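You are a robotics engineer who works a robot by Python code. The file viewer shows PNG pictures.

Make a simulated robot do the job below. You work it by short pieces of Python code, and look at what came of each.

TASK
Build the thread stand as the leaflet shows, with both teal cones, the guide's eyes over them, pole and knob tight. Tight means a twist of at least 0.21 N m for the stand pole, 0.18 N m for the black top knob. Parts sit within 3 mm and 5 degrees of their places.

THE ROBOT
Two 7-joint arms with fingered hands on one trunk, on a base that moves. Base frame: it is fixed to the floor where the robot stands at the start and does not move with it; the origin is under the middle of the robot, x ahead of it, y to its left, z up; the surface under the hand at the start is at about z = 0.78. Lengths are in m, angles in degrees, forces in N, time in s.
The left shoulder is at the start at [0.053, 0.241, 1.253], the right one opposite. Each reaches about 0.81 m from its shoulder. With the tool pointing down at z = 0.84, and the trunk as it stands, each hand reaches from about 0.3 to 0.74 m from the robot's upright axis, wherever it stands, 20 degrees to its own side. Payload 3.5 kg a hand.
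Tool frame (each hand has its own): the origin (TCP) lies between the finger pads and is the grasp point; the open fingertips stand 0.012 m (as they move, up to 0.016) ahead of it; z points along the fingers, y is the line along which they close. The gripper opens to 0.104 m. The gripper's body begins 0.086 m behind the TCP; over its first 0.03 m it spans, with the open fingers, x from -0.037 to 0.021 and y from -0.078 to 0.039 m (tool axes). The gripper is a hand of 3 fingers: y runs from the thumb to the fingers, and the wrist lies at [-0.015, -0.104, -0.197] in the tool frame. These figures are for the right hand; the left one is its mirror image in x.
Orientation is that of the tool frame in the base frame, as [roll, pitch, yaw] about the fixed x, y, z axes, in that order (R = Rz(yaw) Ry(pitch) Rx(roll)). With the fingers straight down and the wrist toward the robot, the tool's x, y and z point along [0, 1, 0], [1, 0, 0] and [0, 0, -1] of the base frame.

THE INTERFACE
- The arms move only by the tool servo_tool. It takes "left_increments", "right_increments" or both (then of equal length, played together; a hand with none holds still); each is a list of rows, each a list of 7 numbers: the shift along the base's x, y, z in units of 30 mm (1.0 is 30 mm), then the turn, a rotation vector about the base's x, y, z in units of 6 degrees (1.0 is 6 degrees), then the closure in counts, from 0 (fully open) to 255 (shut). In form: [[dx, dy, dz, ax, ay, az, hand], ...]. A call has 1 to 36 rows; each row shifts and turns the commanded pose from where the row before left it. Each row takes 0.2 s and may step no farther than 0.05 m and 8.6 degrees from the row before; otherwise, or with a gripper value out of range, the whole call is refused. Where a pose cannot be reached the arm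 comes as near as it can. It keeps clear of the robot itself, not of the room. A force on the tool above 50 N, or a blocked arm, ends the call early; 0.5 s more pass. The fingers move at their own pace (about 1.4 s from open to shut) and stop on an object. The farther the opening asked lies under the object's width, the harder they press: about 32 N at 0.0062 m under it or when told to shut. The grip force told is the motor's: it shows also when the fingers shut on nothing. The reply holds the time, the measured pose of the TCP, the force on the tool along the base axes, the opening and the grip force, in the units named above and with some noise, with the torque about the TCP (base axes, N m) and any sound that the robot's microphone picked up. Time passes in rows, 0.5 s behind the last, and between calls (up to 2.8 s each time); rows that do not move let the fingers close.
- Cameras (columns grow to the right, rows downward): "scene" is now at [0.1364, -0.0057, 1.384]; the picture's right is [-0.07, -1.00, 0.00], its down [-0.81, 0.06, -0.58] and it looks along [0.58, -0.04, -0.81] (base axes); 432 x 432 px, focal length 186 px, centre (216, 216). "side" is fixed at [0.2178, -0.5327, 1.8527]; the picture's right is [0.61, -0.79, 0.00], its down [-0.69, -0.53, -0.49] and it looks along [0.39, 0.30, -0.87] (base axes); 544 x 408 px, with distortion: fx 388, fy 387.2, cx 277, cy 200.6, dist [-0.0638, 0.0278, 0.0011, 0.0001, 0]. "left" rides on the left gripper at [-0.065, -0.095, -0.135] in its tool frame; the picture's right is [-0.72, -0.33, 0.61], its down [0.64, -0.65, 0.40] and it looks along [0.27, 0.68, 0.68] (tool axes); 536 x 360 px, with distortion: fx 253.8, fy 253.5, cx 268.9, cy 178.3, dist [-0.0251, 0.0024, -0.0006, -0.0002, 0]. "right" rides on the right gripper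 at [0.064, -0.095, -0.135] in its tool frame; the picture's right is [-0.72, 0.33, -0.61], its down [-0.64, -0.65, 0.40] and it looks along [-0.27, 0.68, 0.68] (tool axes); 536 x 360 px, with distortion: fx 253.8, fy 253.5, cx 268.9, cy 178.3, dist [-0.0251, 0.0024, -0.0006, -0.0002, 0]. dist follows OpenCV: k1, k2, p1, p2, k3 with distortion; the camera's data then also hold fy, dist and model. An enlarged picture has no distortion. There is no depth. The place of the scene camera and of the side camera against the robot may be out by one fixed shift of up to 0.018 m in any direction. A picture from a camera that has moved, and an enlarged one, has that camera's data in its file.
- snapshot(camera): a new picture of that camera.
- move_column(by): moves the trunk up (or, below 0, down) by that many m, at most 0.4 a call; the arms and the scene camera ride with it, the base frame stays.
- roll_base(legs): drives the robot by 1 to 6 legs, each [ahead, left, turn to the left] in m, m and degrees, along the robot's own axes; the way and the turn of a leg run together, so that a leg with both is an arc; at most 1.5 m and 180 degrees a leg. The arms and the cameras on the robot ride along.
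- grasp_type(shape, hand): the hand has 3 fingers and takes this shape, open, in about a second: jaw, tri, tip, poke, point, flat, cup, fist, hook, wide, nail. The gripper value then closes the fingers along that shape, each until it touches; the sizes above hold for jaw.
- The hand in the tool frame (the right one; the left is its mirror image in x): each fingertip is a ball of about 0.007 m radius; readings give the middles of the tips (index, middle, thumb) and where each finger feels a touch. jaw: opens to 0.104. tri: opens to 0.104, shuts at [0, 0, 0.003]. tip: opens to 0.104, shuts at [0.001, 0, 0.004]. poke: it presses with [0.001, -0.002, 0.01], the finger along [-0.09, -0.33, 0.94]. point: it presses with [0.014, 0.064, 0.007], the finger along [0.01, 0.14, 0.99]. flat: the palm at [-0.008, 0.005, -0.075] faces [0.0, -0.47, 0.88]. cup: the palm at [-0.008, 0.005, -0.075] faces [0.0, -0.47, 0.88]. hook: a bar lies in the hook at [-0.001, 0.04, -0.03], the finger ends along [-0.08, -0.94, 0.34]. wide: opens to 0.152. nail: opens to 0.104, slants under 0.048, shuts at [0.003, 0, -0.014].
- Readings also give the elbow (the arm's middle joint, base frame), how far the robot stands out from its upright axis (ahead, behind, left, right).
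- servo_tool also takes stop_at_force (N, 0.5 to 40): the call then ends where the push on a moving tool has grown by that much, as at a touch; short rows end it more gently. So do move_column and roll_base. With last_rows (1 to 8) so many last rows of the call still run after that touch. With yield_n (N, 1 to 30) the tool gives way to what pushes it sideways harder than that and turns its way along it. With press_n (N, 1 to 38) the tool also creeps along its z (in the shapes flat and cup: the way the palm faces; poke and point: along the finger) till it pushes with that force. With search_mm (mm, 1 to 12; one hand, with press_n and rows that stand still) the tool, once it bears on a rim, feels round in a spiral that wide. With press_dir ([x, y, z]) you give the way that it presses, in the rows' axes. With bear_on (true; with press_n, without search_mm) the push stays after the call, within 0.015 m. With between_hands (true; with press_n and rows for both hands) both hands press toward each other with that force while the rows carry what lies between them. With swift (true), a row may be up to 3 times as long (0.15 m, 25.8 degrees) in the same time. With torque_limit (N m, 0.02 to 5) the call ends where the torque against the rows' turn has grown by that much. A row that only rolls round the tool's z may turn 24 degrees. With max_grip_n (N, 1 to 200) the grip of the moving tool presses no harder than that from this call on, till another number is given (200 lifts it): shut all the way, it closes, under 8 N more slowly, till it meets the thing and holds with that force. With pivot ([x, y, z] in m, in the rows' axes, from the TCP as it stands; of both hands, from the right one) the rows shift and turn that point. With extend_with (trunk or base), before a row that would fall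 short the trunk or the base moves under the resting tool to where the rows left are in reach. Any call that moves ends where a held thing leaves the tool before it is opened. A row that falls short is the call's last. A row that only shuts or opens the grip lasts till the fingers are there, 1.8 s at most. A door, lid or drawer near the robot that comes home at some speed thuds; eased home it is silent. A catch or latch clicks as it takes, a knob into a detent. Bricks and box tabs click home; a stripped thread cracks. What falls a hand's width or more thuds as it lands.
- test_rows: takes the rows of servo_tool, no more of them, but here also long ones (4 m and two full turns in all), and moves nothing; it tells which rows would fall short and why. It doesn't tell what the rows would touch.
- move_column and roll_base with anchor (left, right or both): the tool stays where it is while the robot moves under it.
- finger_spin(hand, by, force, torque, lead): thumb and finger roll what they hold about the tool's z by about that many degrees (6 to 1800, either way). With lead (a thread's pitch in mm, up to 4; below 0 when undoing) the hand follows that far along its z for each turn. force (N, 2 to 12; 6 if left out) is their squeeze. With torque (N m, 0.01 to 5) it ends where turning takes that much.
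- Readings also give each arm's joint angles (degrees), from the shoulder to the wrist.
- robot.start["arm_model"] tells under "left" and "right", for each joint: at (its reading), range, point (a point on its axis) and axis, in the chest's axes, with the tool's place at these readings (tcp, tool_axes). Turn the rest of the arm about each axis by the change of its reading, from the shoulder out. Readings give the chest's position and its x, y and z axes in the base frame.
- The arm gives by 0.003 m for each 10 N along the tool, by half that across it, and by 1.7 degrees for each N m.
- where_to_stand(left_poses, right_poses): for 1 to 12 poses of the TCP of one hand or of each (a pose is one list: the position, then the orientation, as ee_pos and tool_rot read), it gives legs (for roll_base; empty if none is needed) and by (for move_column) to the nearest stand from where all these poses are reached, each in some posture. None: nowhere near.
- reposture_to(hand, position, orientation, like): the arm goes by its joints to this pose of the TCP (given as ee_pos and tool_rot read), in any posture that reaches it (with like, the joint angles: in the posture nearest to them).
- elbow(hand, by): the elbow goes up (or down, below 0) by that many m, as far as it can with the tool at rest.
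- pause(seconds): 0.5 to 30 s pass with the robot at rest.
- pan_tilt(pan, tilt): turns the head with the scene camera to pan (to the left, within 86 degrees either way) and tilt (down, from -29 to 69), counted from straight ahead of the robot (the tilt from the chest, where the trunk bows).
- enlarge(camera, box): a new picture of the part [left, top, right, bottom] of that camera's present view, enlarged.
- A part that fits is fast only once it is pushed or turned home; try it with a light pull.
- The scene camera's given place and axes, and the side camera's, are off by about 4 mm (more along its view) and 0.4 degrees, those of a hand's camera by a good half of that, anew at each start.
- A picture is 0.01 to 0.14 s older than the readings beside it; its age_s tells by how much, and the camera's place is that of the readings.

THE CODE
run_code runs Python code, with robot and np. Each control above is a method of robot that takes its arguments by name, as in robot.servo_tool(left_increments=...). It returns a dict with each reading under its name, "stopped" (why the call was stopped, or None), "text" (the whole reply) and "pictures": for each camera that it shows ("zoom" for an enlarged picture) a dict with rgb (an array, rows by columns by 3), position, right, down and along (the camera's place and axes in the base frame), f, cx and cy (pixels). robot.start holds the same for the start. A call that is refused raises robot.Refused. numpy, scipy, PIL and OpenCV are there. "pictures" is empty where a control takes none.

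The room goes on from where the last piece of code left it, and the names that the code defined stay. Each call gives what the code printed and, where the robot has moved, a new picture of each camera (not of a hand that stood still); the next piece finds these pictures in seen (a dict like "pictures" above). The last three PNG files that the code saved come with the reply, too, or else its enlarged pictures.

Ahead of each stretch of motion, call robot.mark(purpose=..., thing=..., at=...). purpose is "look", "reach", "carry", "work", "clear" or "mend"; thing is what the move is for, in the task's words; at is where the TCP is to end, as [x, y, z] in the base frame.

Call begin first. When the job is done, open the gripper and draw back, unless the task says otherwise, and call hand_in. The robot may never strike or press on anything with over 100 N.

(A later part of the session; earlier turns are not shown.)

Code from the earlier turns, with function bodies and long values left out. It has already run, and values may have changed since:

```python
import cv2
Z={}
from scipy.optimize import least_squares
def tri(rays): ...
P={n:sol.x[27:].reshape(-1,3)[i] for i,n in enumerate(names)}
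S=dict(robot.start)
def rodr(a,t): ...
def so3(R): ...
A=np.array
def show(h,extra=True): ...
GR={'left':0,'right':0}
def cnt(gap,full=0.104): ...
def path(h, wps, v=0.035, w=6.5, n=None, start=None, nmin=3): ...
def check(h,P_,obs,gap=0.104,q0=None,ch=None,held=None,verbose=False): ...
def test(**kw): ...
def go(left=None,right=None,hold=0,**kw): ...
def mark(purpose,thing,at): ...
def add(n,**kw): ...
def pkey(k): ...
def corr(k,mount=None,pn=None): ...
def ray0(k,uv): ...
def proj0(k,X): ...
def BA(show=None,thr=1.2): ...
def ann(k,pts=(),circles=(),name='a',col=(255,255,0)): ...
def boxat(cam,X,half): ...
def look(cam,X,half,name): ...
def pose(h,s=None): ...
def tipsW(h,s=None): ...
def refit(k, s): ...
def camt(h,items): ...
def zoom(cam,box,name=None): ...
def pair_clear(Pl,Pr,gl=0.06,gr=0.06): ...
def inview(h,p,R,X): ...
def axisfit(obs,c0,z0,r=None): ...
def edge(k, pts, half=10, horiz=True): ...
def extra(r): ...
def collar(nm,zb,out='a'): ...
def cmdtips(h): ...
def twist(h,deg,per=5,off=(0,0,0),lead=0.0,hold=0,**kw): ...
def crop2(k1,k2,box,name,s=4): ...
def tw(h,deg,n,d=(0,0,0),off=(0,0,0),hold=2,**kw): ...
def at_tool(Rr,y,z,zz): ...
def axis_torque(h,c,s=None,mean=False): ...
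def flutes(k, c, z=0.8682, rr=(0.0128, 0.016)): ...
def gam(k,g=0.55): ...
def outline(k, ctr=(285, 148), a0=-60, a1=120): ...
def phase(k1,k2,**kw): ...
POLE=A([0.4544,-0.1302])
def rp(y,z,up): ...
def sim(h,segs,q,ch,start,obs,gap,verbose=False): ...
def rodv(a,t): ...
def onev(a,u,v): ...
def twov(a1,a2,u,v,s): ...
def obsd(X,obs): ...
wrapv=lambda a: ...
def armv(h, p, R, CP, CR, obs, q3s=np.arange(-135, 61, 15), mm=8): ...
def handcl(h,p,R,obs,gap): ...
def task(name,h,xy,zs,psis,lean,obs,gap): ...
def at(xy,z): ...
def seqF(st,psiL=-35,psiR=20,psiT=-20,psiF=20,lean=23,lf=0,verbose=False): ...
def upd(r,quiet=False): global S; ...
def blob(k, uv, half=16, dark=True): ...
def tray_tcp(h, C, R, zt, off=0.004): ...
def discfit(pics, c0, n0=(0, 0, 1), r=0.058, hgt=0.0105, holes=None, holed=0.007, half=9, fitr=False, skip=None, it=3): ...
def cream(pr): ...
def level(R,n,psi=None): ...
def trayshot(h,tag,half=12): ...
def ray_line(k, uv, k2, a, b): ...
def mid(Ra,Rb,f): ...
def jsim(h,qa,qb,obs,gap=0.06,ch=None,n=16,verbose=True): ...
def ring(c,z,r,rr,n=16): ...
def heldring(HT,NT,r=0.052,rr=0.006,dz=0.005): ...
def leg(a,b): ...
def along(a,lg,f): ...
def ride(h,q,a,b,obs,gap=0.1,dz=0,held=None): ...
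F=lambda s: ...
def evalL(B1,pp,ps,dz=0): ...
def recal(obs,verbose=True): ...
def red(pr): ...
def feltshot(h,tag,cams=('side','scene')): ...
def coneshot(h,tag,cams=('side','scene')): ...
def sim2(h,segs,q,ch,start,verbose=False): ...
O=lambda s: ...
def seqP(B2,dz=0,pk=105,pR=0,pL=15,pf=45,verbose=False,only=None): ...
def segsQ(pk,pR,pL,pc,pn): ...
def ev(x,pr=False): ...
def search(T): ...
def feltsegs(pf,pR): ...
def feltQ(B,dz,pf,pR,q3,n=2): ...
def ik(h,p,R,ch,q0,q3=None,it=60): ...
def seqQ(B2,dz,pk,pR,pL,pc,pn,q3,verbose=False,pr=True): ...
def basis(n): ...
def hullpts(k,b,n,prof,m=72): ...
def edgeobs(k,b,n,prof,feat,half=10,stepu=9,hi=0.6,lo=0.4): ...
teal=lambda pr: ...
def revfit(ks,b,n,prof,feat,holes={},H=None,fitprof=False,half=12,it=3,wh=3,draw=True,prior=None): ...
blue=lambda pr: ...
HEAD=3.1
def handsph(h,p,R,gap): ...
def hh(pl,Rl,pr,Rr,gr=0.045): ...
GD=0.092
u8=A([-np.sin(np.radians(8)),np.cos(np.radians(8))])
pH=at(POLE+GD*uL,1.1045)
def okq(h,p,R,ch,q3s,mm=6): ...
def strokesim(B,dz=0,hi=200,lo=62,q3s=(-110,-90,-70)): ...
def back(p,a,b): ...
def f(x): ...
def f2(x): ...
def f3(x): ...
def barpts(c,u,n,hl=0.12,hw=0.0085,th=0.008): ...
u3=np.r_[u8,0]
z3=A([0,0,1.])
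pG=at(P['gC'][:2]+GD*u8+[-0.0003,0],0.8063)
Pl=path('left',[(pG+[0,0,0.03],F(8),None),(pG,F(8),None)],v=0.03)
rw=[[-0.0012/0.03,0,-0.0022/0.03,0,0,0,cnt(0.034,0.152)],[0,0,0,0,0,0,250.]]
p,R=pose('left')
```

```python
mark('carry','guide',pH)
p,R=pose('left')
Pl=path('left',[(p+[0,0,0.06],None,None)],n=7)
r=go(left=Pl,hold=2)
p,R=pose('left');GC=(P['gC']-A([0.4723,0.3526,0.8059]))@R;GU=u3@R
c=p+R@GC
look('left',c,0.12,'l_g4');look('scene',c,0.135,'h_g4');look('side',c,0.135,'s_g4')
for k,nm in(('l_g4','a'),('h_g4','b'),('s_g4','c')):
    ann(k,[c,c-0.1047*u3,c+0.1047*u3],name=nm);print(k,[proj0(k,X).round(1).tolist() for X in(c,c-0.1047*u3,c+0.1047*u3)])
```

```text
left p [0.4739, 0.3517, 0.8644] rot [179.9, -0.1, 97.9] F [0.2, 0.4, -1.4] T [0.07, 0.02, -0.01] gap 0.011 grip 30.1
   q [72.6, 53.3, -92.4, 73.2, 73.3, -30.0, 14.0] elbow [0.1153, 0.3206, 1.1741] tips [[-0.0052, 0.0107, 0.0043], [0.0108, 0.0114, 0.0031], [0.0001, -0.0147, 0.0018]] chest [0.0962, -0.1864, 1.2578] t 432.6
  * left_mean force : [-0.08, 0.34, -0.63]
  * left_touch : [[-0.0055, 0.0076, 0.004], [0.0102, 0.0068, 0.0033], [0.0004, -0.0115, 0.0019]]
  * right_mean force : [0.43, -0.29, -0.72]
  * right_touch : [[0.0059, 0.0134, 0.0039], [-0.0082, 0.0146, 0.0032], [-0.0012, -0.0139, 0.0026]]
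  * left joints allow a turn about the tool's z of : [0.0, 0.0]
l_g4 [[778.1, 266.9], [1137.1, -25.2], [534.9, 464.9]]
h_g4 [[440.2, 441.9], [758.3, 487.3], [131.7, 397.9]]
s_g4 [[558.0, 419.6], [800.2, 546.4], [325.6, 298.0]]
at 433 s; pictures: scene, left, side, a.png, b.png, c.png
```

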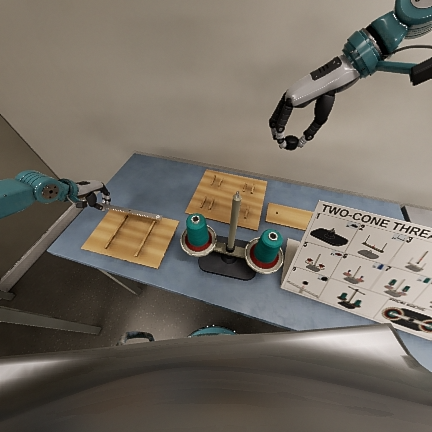

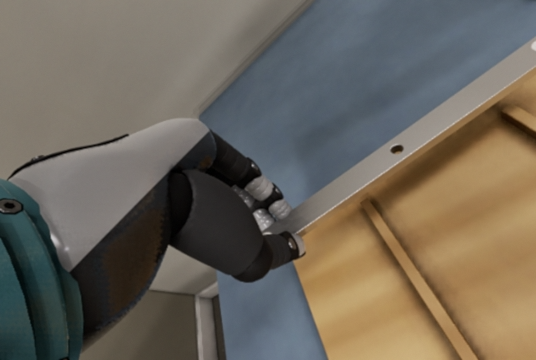

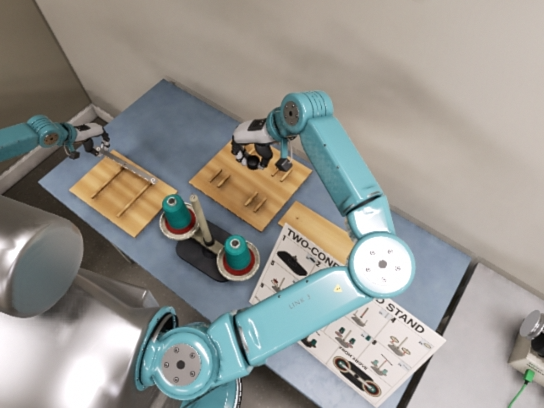

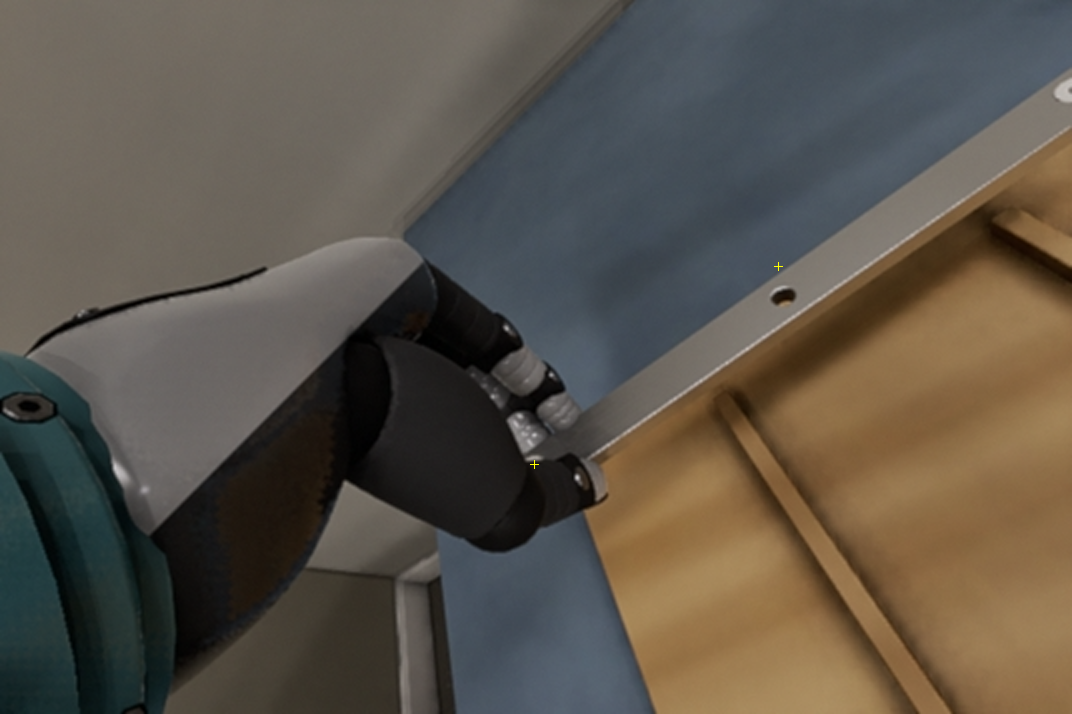

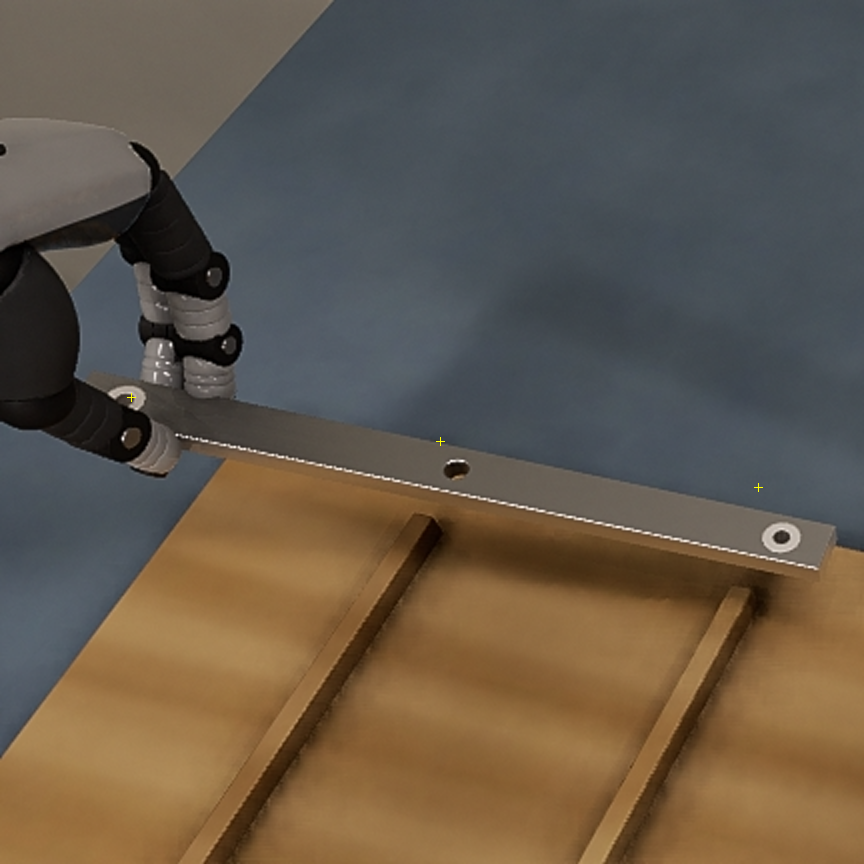

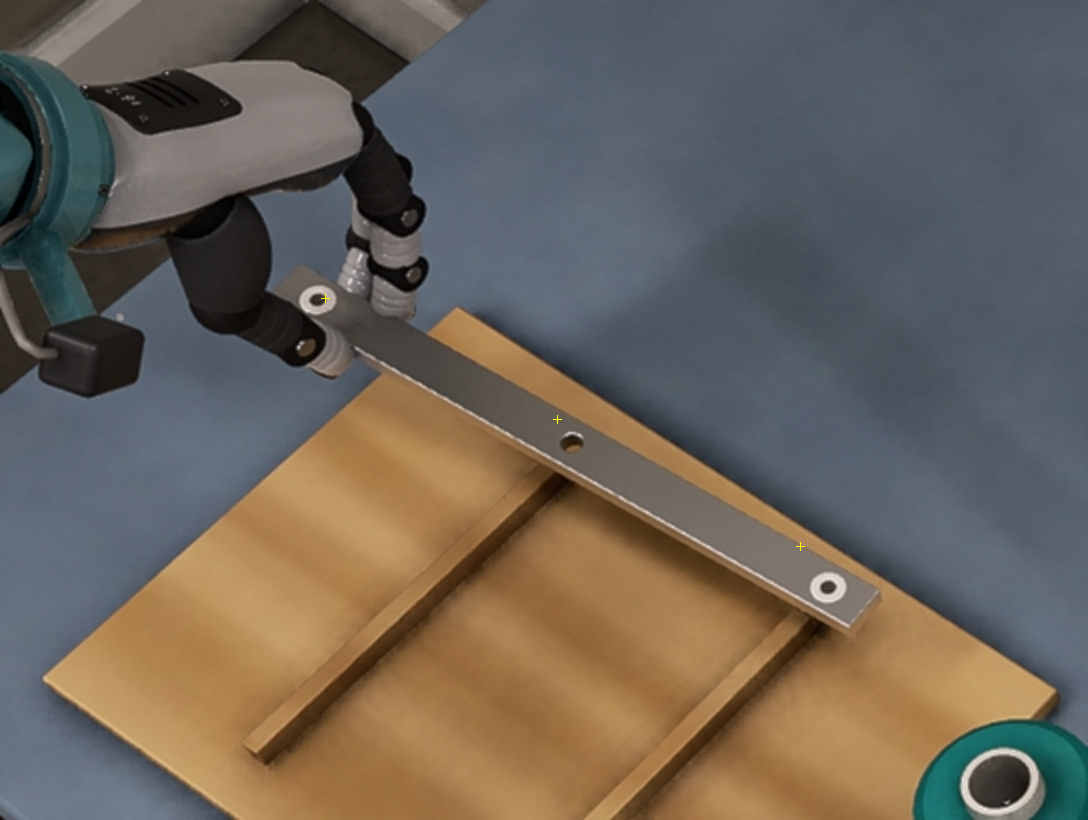

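```python
def gfit(obs,x0):
    # obs: (picture, which: -1 right eye,0 centre,1 left eye, uv)
    def un(x): return x[:3],A([-np.sin(x[3])*np.cos(x[4]),np.cos(x[3])*np.cos(x[4]),np.sin(x[4])])
    def f(x):
        c,u=un(x);return np.concatenate([(proj0(k,c+w*0.1047*u)-A(uv))*np.linalg.norm(c-Z[k]['position'])/(2*Z[k]['f'])*1000 for k,w,uv in obs])
    s=least_squares(f,[*x0,0.1,0],x_scale=[.001]*3+[.01]*2,loss='soft_l1');c,u=un(s.x)
    print('centre',c.round(4),'heading',np.degrees(s.x[3]).round(2),'droop',np.degrees(s.x[4]).round(2),'res mm',s.fun.round(1));return c,u
c,u=gfit([('l_g4',0,(783.5,295.5)),('h_g4',0,(456.5,468.5)),('h_g4',-1,(781,537)),('h_g4',1,(126,398)),('s_g4',0,(572,441.5)),('s_g4',-1,(828,587)),('s_g4',1,(317.5,300))],c)
p,R=pose('left');GC=(c-p)@R;GU=u@R;print(GC,GU)
```

```text
centre [0.4887 0.2631 0.8501] heading 9.88 droop 9.82 res mm [ 0.  -0.3 -0.3  0.2 -0.1  0.2 -0.4  0.5  0.1  0.1  0.2 -0.2  0.6 -0.5]
[-0.0901  0.003   0.0153] [ 0.985  -0.034  -0.1694]
at 433 s; pictures: none, as the robot has not moved
```

```python
r=upd(robot.pause(seconds=1.0));show('left');print(S['left_touch'],S.get('left_mean force'))
def gshot(tag,cams=('scene','side'),ws=(0,-1),draw=True):
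    p,R=pose('left');c=p+R@GC;u=R@GU;obs=[];ks=[]
    for cam in cams:
        k={'scene':'h_','side':'s_','left':'l_','right':'r_'}[cam]+tag;look(cam,c-0.03*u,0.11,k);ks.append(k)
    if draw:
        for k,nm in zip(ks,'abc'): ann(k,[c,c-0.1047*u,c+0.1047*u],name=nm);print(k,[proj0(k,X).round(1).tolist() for X in(c,c-0.1047*u,c+0.1047*u)])
    return c,u
c,u=gshot('g5')
```

```text
left p [0.4736, 0.352, 0.8641] rot [179.9, -0.1, 98.0] F [1.3, 0.0, -0.9] T [0.08, -0.01, 0.01] gap 0.011 grip 29.4
   q [72.5, 53.3, -92.4, 73.1, 73.3, -30.0, 14.0] elbow [0.1153, 0.3206, 1.1741] tips [[-0.0052, 0.0107, 0.0043], [0.0108, 0.0114, 0.0031], [0.0001, -0.0147, 0.0018]] chest [0.0961, -0.1864, 1.2578] t 433.6
[[-0.0047, 0.0075, 0.0052], [0.0101, 0.0071, 0.0029], [0.0005, -0.0106, 0.0018]] [-0.05, -0.1, -0.82]
h_g5 [[341.3, 418.9], [679.8, 489.7], [-3.4, 346.7]]
s_g5 [[463.7, 368.8], [784.9, 549.7], [146.4, 190.2]]
at 434 s; pictures: scene, side, a.png, b.png
```

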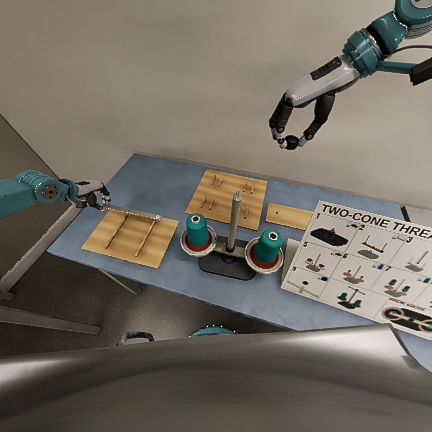

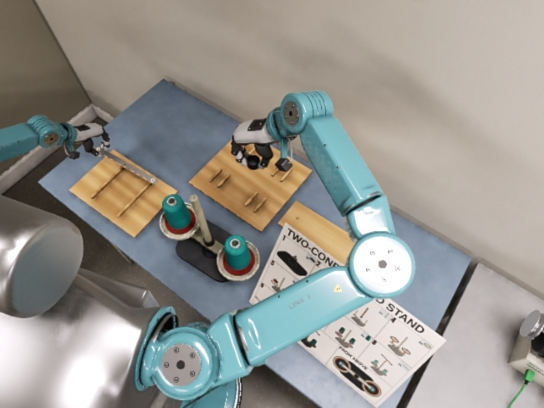

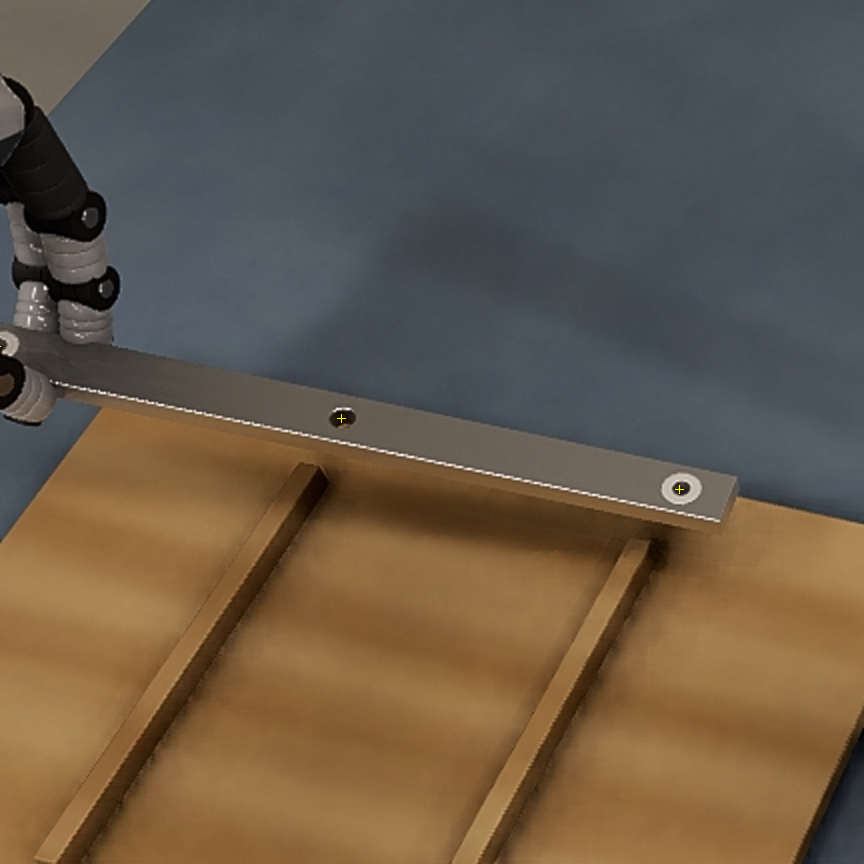

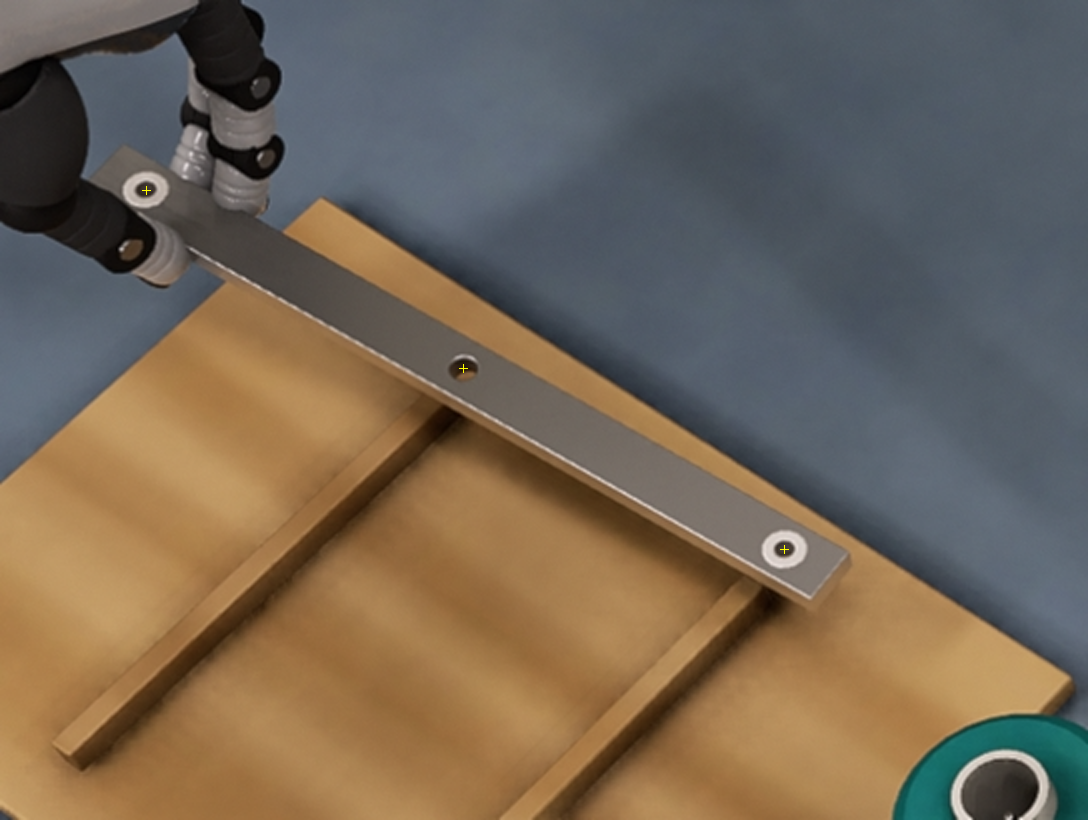

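```python
a=tri([ray0('h_g5',(737,476)),ray0('s_g5',(850,553))]);b_=tri([ray0('h_g5',(722,521)),ray0('s_g5',(812,597))]);print(a,b_,np.linalg.norm(a-b_))
def gori(GU,head=HEAD,droop=0,roll=0):
    u=A([-np.sin(np.radians(head))*np.cos(np.radians(droop)),np.cos(np.radians(head))*np.cos(np.radians(droop)),np.sin(np.radians(droop))])
    wt=A([0,1.,0]);wt=wt-GU*(wt@GU);wt/=np.linalg.norm(wt);w=A([np.cos(np.radians(head)),np.sin(np.radians(head)),0]);w=rodr(u,np.radians(roll))@w
    return np.c_[u,w,np.cross(u,w)]@np.c_[GU,wt,np.cross(GU,wt)].T
Rg=gori(GU);print(Rg.round(3))
tg=at(POLE,1.1145+0.008+0.010)-Rg@GC;print(tg)
hg=[(GC+0.12*GU+[0,0,0.004],GC-0.12*GU+[0,0,0.004],0.007)]
p,R=pose('left')
Pl=path('left',[(at((0.468,0.33),1.0),mid(R,Rg,0.6),None),(at((0.455,0.2),1.135),Rg,None),(at((0.45,0.07),1.155),Rg,None),(tg+[0,0.012,0.012],Rg,None),(tg,Rg,None)],v=0.024)
q=check('left',Pl,['pole','pstud','cL','cR'],gap=0.017,held=hg,verbose=True);test(left=Pl)
pr,Rr=pose('right');pair_clear(Pl,[(pr,Rr,0)]*len(Pl))
```

```text
[0.5165 0.1477 0.8307] [0.4997 0.1444 0.8314] 0.017187392751402405
[[-0.02   1.     0.003]
 [ 0.985  0.02  -0.169]
 [-0.169  0.    -0.986]]
[ 0.4496 -0.0389  1.1323]
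0 [0.473 0.352 0.873] True (0.042, 'table', 'held') [ 73.  54. -92.  74.  74. -31.  13.] [0.111 0.324 1.18 ]
1 [0.472 0.351 0.893] True (0.065, 'table', 'held') [ 75.  56. -91.  76.  77. -33.  12.] [0.106 0.328 1.189]
2 [0.471 0.349 0.918] True (0.094, 'table', 'held') [ 77.  57. -91.  79.  79. -36.  10.] [0.1   0.332 1.199]
3 [0.471 0.345 0.942] True (0.121, 'table', 'held') [ 80.  59. -90.  81.  82. -39.   9.] [0.095 0.335 1.208]
4 [0.47  0.34  0.965] True (0.123, 'cL', 'held') [ 82.  60. -89.  83.  84. -42.   8.] [0.09  0.337 1.216]
5 [0.469 0.334 0.986] True (0.117, 'cL', 'held') [ 84.  61. -88.  85.  86. -45.   8.] [0.086 0.339 1.223]
6 [0.468 0.328 1.007] True (0.114, 'cL', 'held') [ 86.  62. -87.  86.  87. -47.   8.] [0.084 0.34  1.23 ]
7 [0.466 0.318 1.027] True (0.111, 'cL', 'held') [ 88.  62. -86.  89.  87. -50.   9.] [0.081 0.341 1.237]
8 [0.465 0.305 1.049] True (0.111, 'cL', 'held') [ 90.  63. -85.  92.  87. -53.  12.] [0.079 0.342 1.244]
9 [0.463 0.289 1.069] True (0.112, 'cL', 'held') [ 92.  63. -85.  95.  87. -55.  15.] [0.078 0.342 1.25 ]
10 [0.461 0.271 1.089] True (0.117, 'cL', 'held') [ 94.  63. -84.  98.  87. -58.  19.] [0.078 0.342 1.256]
11 [0.459 0.252 1.106] True (0.123, 'cL', 'held') [ 96.  63. -83. 101.  87. -60.  22.] [0.08  0.342 1.262]
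12 [0.457 0.232 1.12 ] True (0.131, 'cL', 'held') [ 98.  62. -83. 104.  87. -62.  26.] [0.084 0.341 1.267]
13 [0.456 0.211 1.131] True (0.119, 'pole', 'held') [ 99.  61. -82. 106.  86. -63.  30.] [0.088 0.34  1.272]
14 [0.454 0.191 1.137] True (0.102, 'pole', 'held') [100.  60. -82. 109.  85. -64.  33.] [0.094 0.338 1.275]
15 [0.453 0.17  1.143] True (0.082, 'pstud', 'held') [101.  58. -82. 111.  84. -65.  38.] [0.102 0.336 1.279]
16 [0.452 0.146 1.148] True (0.062, 'pstud', 'held') [102.  56. -82. 114.  82. -66.  43.] [0.112 0.333 1.283]
17 [0.451 0.121 1.151] True (0.043, 'pstud', 'held') [103.  54. -82. 116.  81. -68.  48.] [0.124 0.328 1.287]
18 [0.45  0.097 1.154] True (0.031, 'pstud', 'held') [104.  51. -82. 118.  79. -69.  53.] [0.138 0.323 1.292]
19 [0.45  0.072 1.155] True (0.029, 'pstud', 'held') [104.  48. -82. 120.  78. -70.  58.] [0.152 0.316 1.296]
20 [0.45  0.048 1.155] True (0.028, 'pstud', 'held') [105.  44. -83. 121.  76. -71.  63.] [0.168 0.307 1.3  ]
21 [0.45  0.023 1.153] True (0.026, 'pstud', 'held') [105.  40. -83. 122.  74. -72.  68.] [0.186 0.296 1.303]
22 [ 0.45  -0.001  1.15 ] True (0.023, 'pstud', 'held') [106.  36. -84. 122.  73. -74.  73.] [0.203 0.284 1.306]
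23 [ 0.45  -0.023  1.145] True (0.019, 'pstud', 'held') [106.  32. -84. 122.  71. -75.  76.] [0.218 0.271 1.307]
24 [ 0.45  -0.035  1.137] True (0.01, 'pstud', 'held') [105.  30. -85. 123.  69. -75.  79.] [0.227 0.264 1.305]
25 [ 0.45  -0.039  1.132] True (0.006, 'pstud', 'held') [104.  30. -86. 123.  68. -75.  80.] [0.229 0.262 1.303]
rows 26 min clearance ((0.006, 'pstud', 'held'), 25, True) ik fails [] end q [104.  30. -86. 123.  68. -75.  80.] elbow [0.229 0.262 1.303]
every row is in reach
between arms (0.119, 'idx1', 'idx1') at row 25
at 434 s; pictures: scene, side
```

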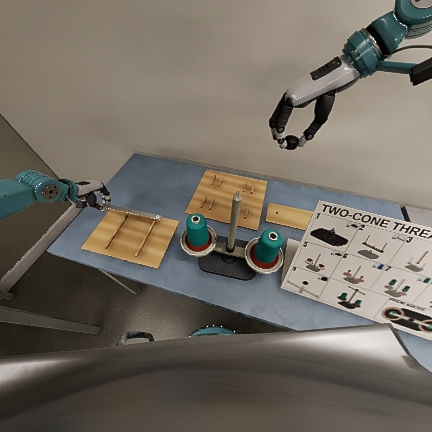

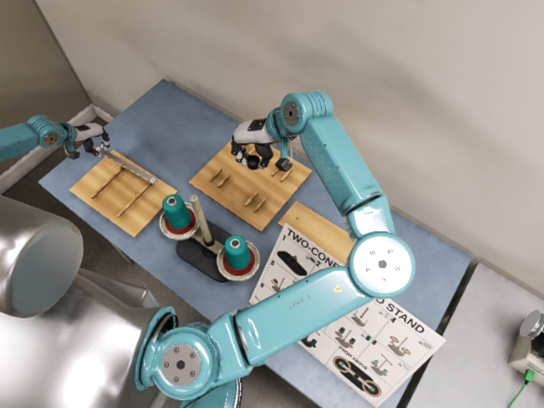

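```python
tg=at(POLE,1.1145+0.008+0.014)-Rg@GC
Pl=path('left',[(at((0.468,0.335),1.0),mid(R,Rg,0.6),None),(at((0.455,0.21),1.155),Rg,None),(at((0.45,0.07),1.18),Rg,None),(tg+[0,0.015,0.02],Rg,None),(tg,Rg,None)],v=0.025)
q=check('left',Pl,['pole','pstud','cL','cR'],gap=0.017,held=hg)
r=go(left=Pl)
c,u=gshot('g6',cams=('scene','side','left'))
look('right',at(POLE,1.125),0.11,'r_g6')
```

```text
rows 27 min clearance ((0.01, 'pstud', 'held'), 26, True) ik fails [] end q [106.  30. -86. 122.  69. -74.  80.] elbow [0.228 0.261 1.309]
left p [0.4499, -0.0383, 1.1325] rot [180.0, 9.7, 91.3] F [0.3, -0.6, -0.9] T [0.07, 0.02, 0.02] gap 0.0103 grip 30.2
   q [106.8, 30.0, -86.8, 122.7, 69.5, -73.7, 80.1] elbow [0.2274, 0.2626, 1.3087] tips [[-0.0052, 0.0107, 0.0043], [0.0112, 0.0125, 0.0024], [0.0008, -0.0148, 0.0019]] chest [0.0976, -0.1862, 1.2541] t 439.3
  * left_touch : [[-0.0039, 0.007, 0.0043], [0.0114, 0.0067, 0.0032], [0.0006, -0.011, 0.0028]]
  * right_touch : [[0.007, 0.0127, 0.0037], [-0.0084, 0.0137, 0.0038], [-0.0008, -0.0135, 0.0011]]
  * left joints allow a turn about the tool's z of : [210.0, -150.0]
h_g6 [[322.5, 414.9], [739.6, 490.4], [-60.9, 345.5]]
s_g6 [[470.8, 362.2], [772.9, 552.7], [188.5, 184.2]]
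l_g6 [[778.1, 301.4], [1080.6, 90.8], [522.8, 479.1]]
at 439 s; pictures: scene, left, side, a.png, b.png, c.png
```

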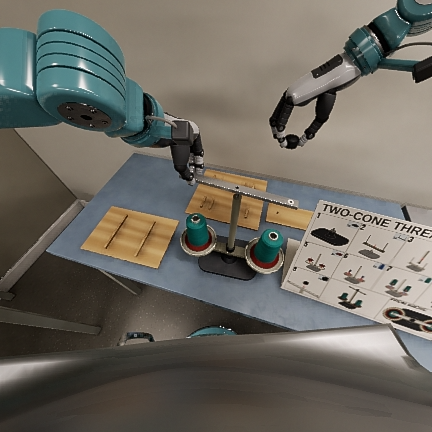

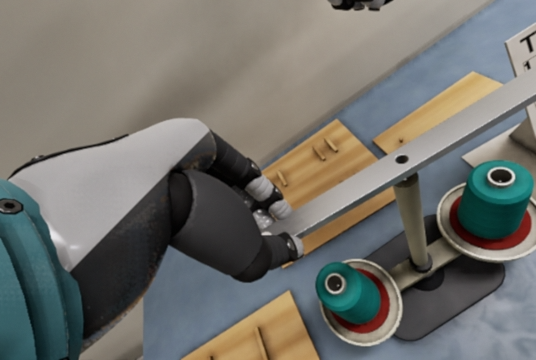

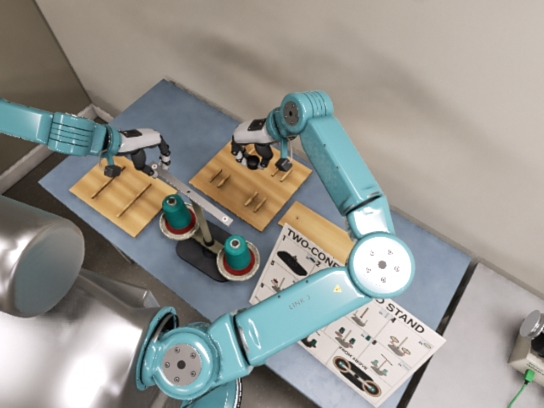

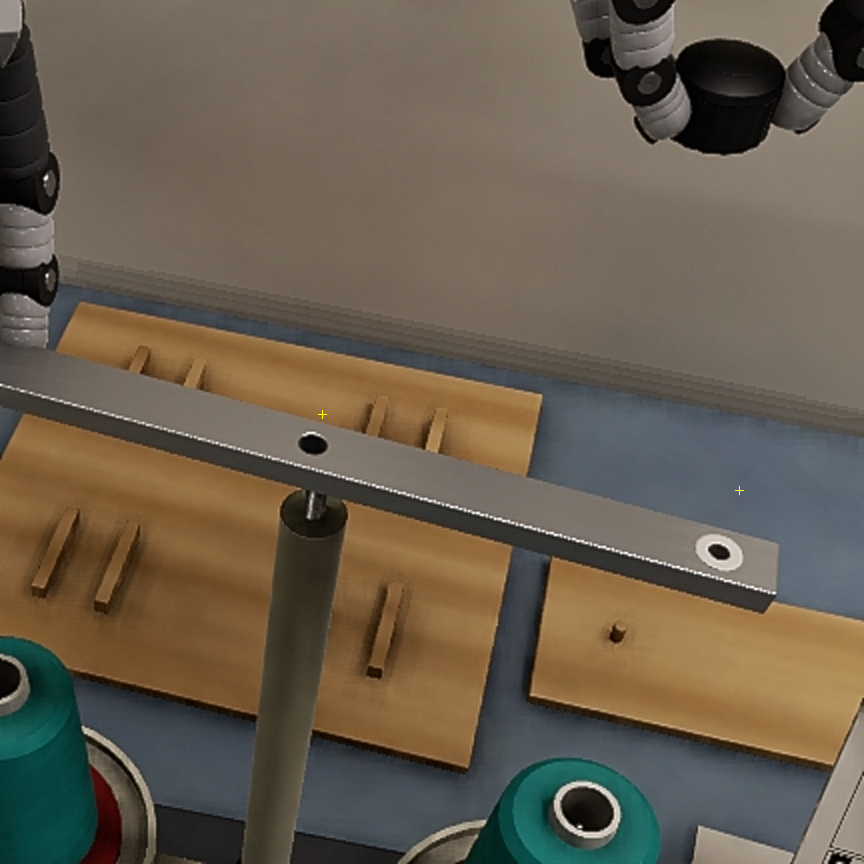

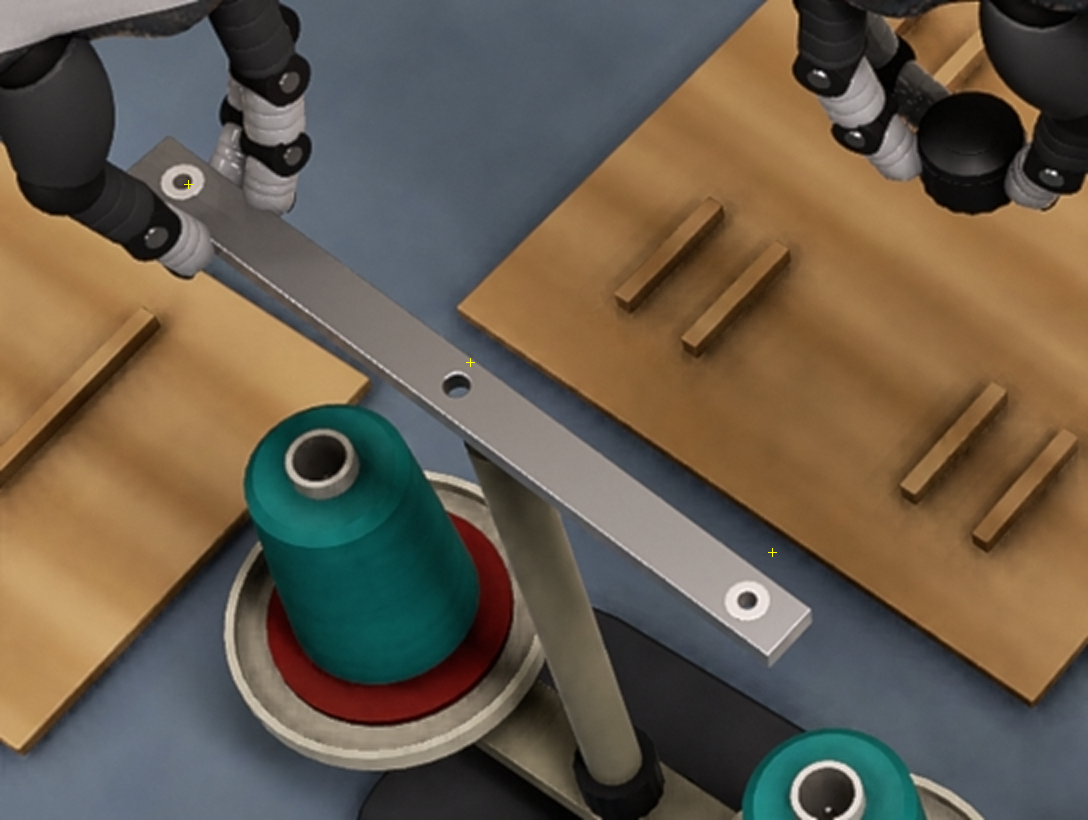

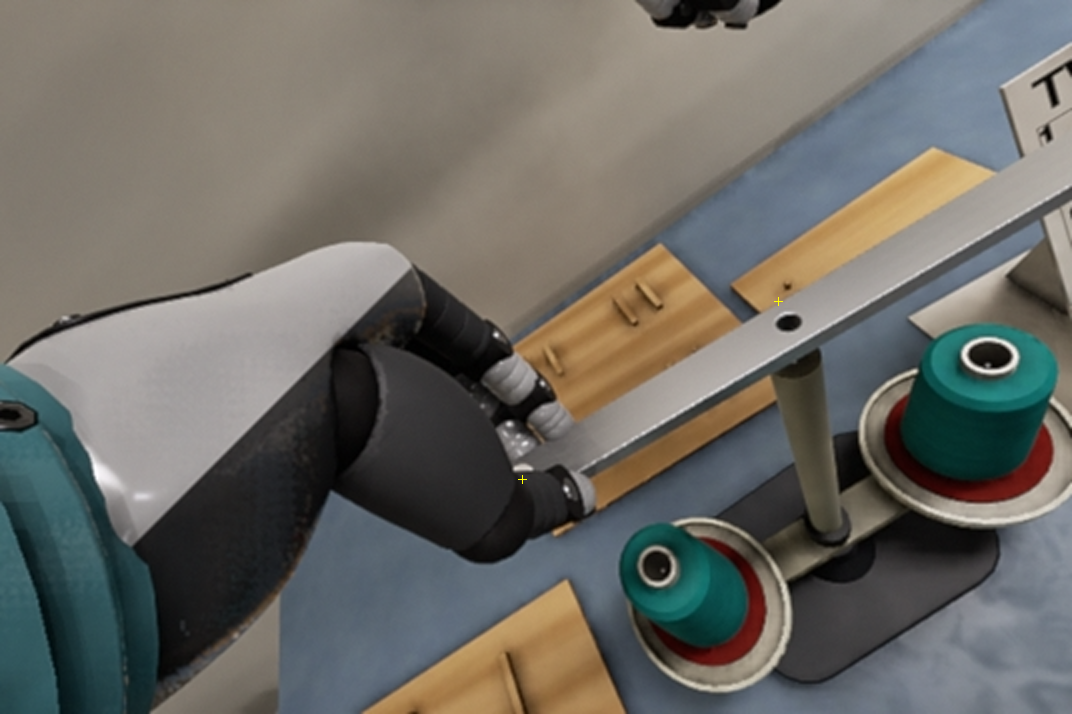

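```python
c,u=gfit([('l_g6',0,(789,321.5)),('h_g6',0,(313.5,443.5)),('h_g6',-1,(719,552)),('s_g6',0,(457,384.5)),('s_g6',-1,(747,600.5)),('s_g6',1,(183,181.5))],c)
p,R=pose('left');GC=(c-p)@R;GU=u@R;print(GC,GU,p)
look('right',at(POLE,1.115),0.035,'r_g7');look('scene',at(POLE,1.115),0.03,'h_g7')
ann('r_g6',[c,c-0.1047*u,c+0.1047*u,at(POLE,1.1145)],name='a');ann('r_g7',[c,at(POLE,1.1145)],[(at(POLE,1.097),0.0095,(0,0,1))],name='b');ann('h_g7',[c,at(POLE,1.1145)],[(at(POLE,1.097),0.0095,(0,0,1))],name='c')
```

```text
centre [ 0.4491 -0.1285  1.129 ] heading 0.37 droop 3.54 res mm [ 0.4  0.1 -0.2 -0.1 -0.1 -0.  -0.  -0.   0.1 -0.1  0.1 -0.1]
[-0.0886 -0.003   0.0197] [ 0.9733  0.0166 -0.2291] [ 0.45   -0.0378  1.1335]
at 439 s; pictures: a.png, b.png, c.png
```

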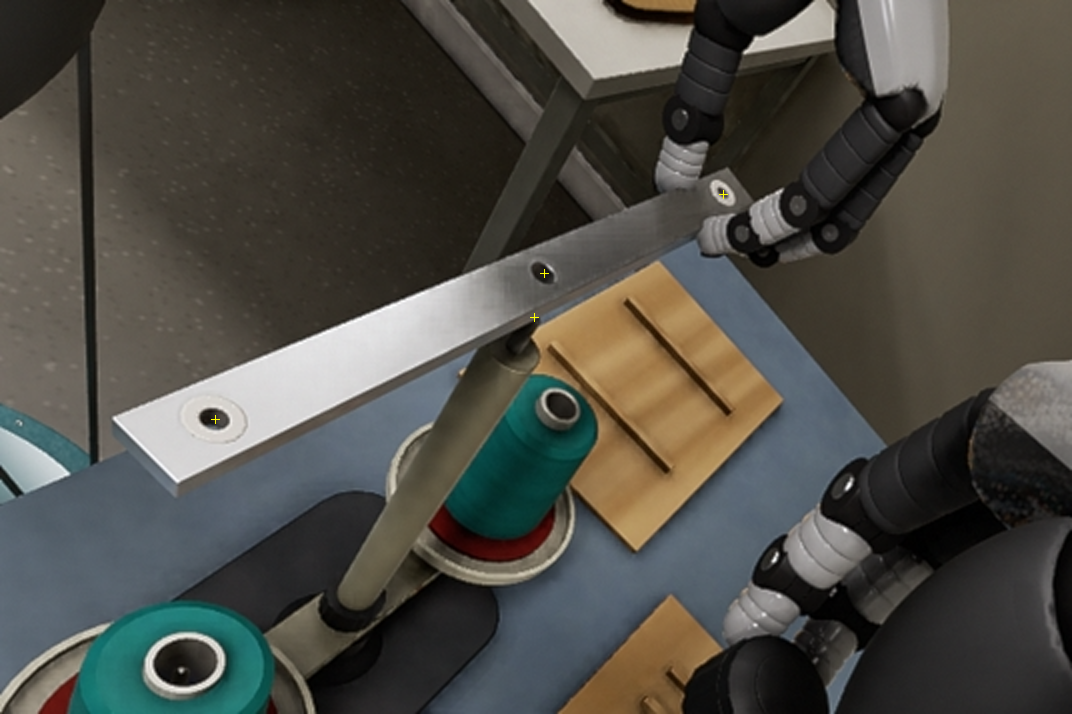

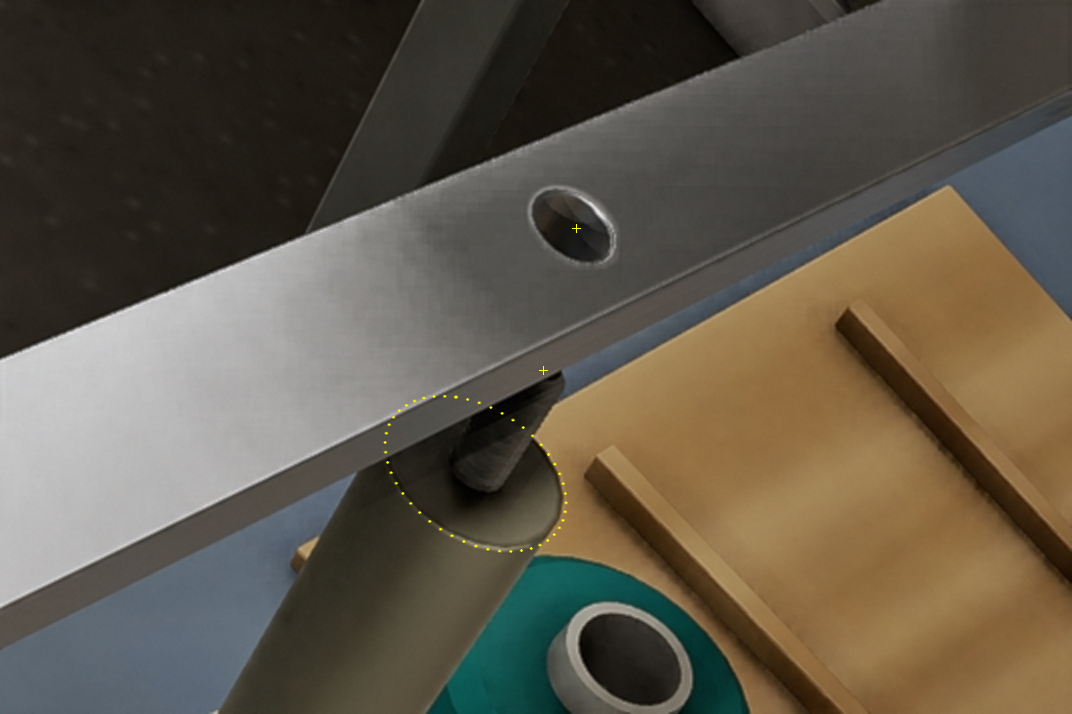

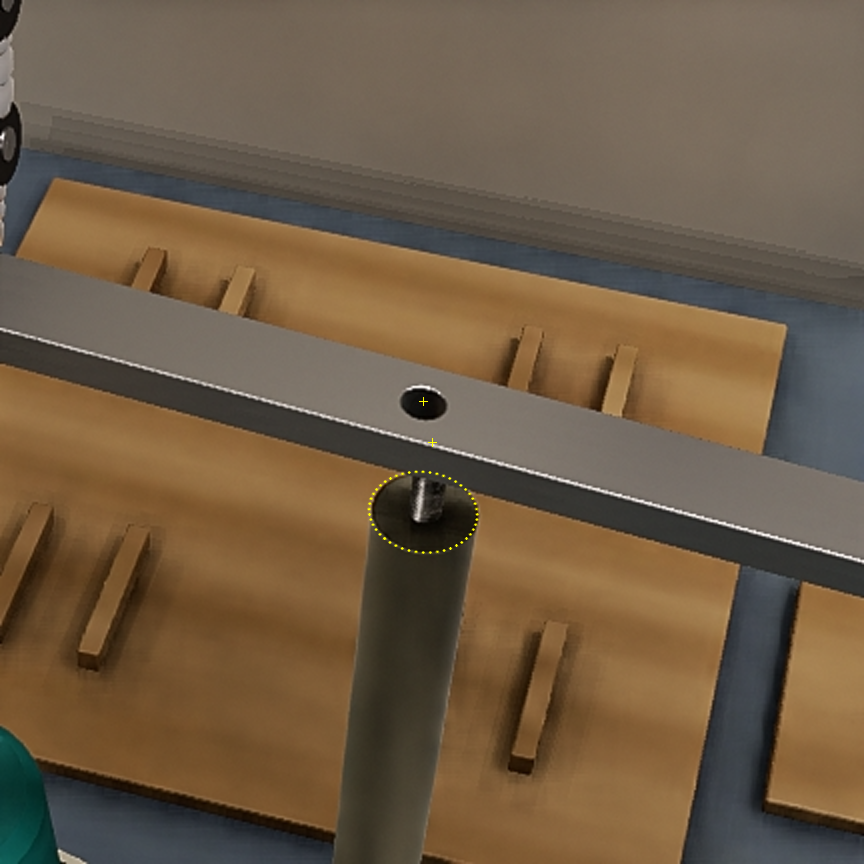

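```python
a=tri([ray0('h_g6',(778,544)),ray0('s_g6',(810,611)),ray0('r_g6',(178,484))]);b_=tri([ray0('h_g6',(771,595)),ray0('s_g6',(769,657)),ray0('r_g6',(114,417))]);print(a,b_,np.linalg.norm(a-b_),'roll',np.degrees(np.arcsin((a-b_)[2]/0.017)))
roll=np.degrees(np.arcsin((a-b_)[2]/0.017))
Rg=gori(GU);print(np.degrees(so3(Rg@R.T)))
tg=at(POLE,1.1145+0.008+0.004)-Rg@GC;print(tg-p)
```

```text
[ 0.4584 -0.2475  1.1207] [ 0.441  -0.2472  1.1209] 0.017431265995318336 roll -0.48567383827292343
[-3.5326 -0.1695  2.7312]
[ 0.001  -0.0017 -0.0081]
at 439 s; pictures: none, as the robot has not moved
```

```python
tg=at(POLE,1.1145+0.008+0.005)-Rg@GC
Pl=path('left',[(tg,Rg,None)],n=4)
r=go(left=Pl)
def eye(k,uv,half=14):
    # centre of the dark hole inside a white ring or of the dark centre hole
    uv=blob(k,uv,half);return blob(k,uv,half)
def ring(k,uv,rad):
    # centroid of the white ring incl. its hole
    img=Z[k]['rgb'].astype(float).min(2);u,v=A(uv)/2;h=int(rad/2*1.5)+2
    x0,y0=max(int(u)-h,0),max(int(v)-h,0);w=cv2.resize(img[y0:y0+2*h+1,x0:x0+2*h+1],None,fx=4,fy=4,interpolation=cv2.INTER_CUBIC)
    bg=np.median(w);m=(w>bg+0.6*(np.percentile(w,99)-bg)).astype(np.uint8)
    cs,_=cv2.findContours(m,cv2.RETR_EXTERNAL,cv2.CHAIN_APPROX_NONE);cc=max(cs,key=cv2.contourArea);(ex,ey),ax_,an=cv2.fitEllipse(cc)
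    return (round(2*(x0+(ex+0.5)/4),1),round(2*(y0+(ey+0.5)/4),1))
c,u=gshot('g8',cams=('scene','side','right'))
look('right',at(POLE,1.115),0.035,'r_g9');look('scene',at(POLE,1.115),0.03,'h_g9');look('left',at(POLE,1.115),0.035,'l_g9')
```

```text
left p [0.4517, -0.0406, 1.1286] rot [180.0, 13.3, 93.4] F [-0.4, 0.4, -0.1] T [0.1, -0.01, -0.02] gap 0.0103 grip 29.7
   q [105.6, 30.9, -87.5, 123.5, 67.7, -71.5, 84.1] elbow [0.2262, 0.2683, 1.3026] tips [[-0.0052, 0.0107, 0.0043], [0.011, 0.012, 0.0039], [0.0008, -0.0148, 0.0019]] chest [0.0974, -0.1869, 1.2552] t 440.6
  * left_touch : [[-0.0046, 0.0077, 0.0042], [0.0115, 0.0089, 0.0033], [0.0002, -0.0103, 0.0018]]
  * right_touch : [[0.007, 0.0126, 0.0035], [-0.0076, 0.0135, 0.0035], [-0.0014, -0.0145, 0.0015]]
  * left joints allow a turn about the tool's z of : [220.0, -150.0]
h_g8 [[319.6, 413.9], [737.4, 493.8], [-62.9, 340.8]]
s_g8 [[471.0, 361.7], [769.5, 555.8], [192.5, 180.6]]
r_g8 [[540.2, 255.3], [259.6, 390.9], [686.4, 184.6]]
at 441 s; pictures: scene, left, side, a.png, b.png, c.png
```

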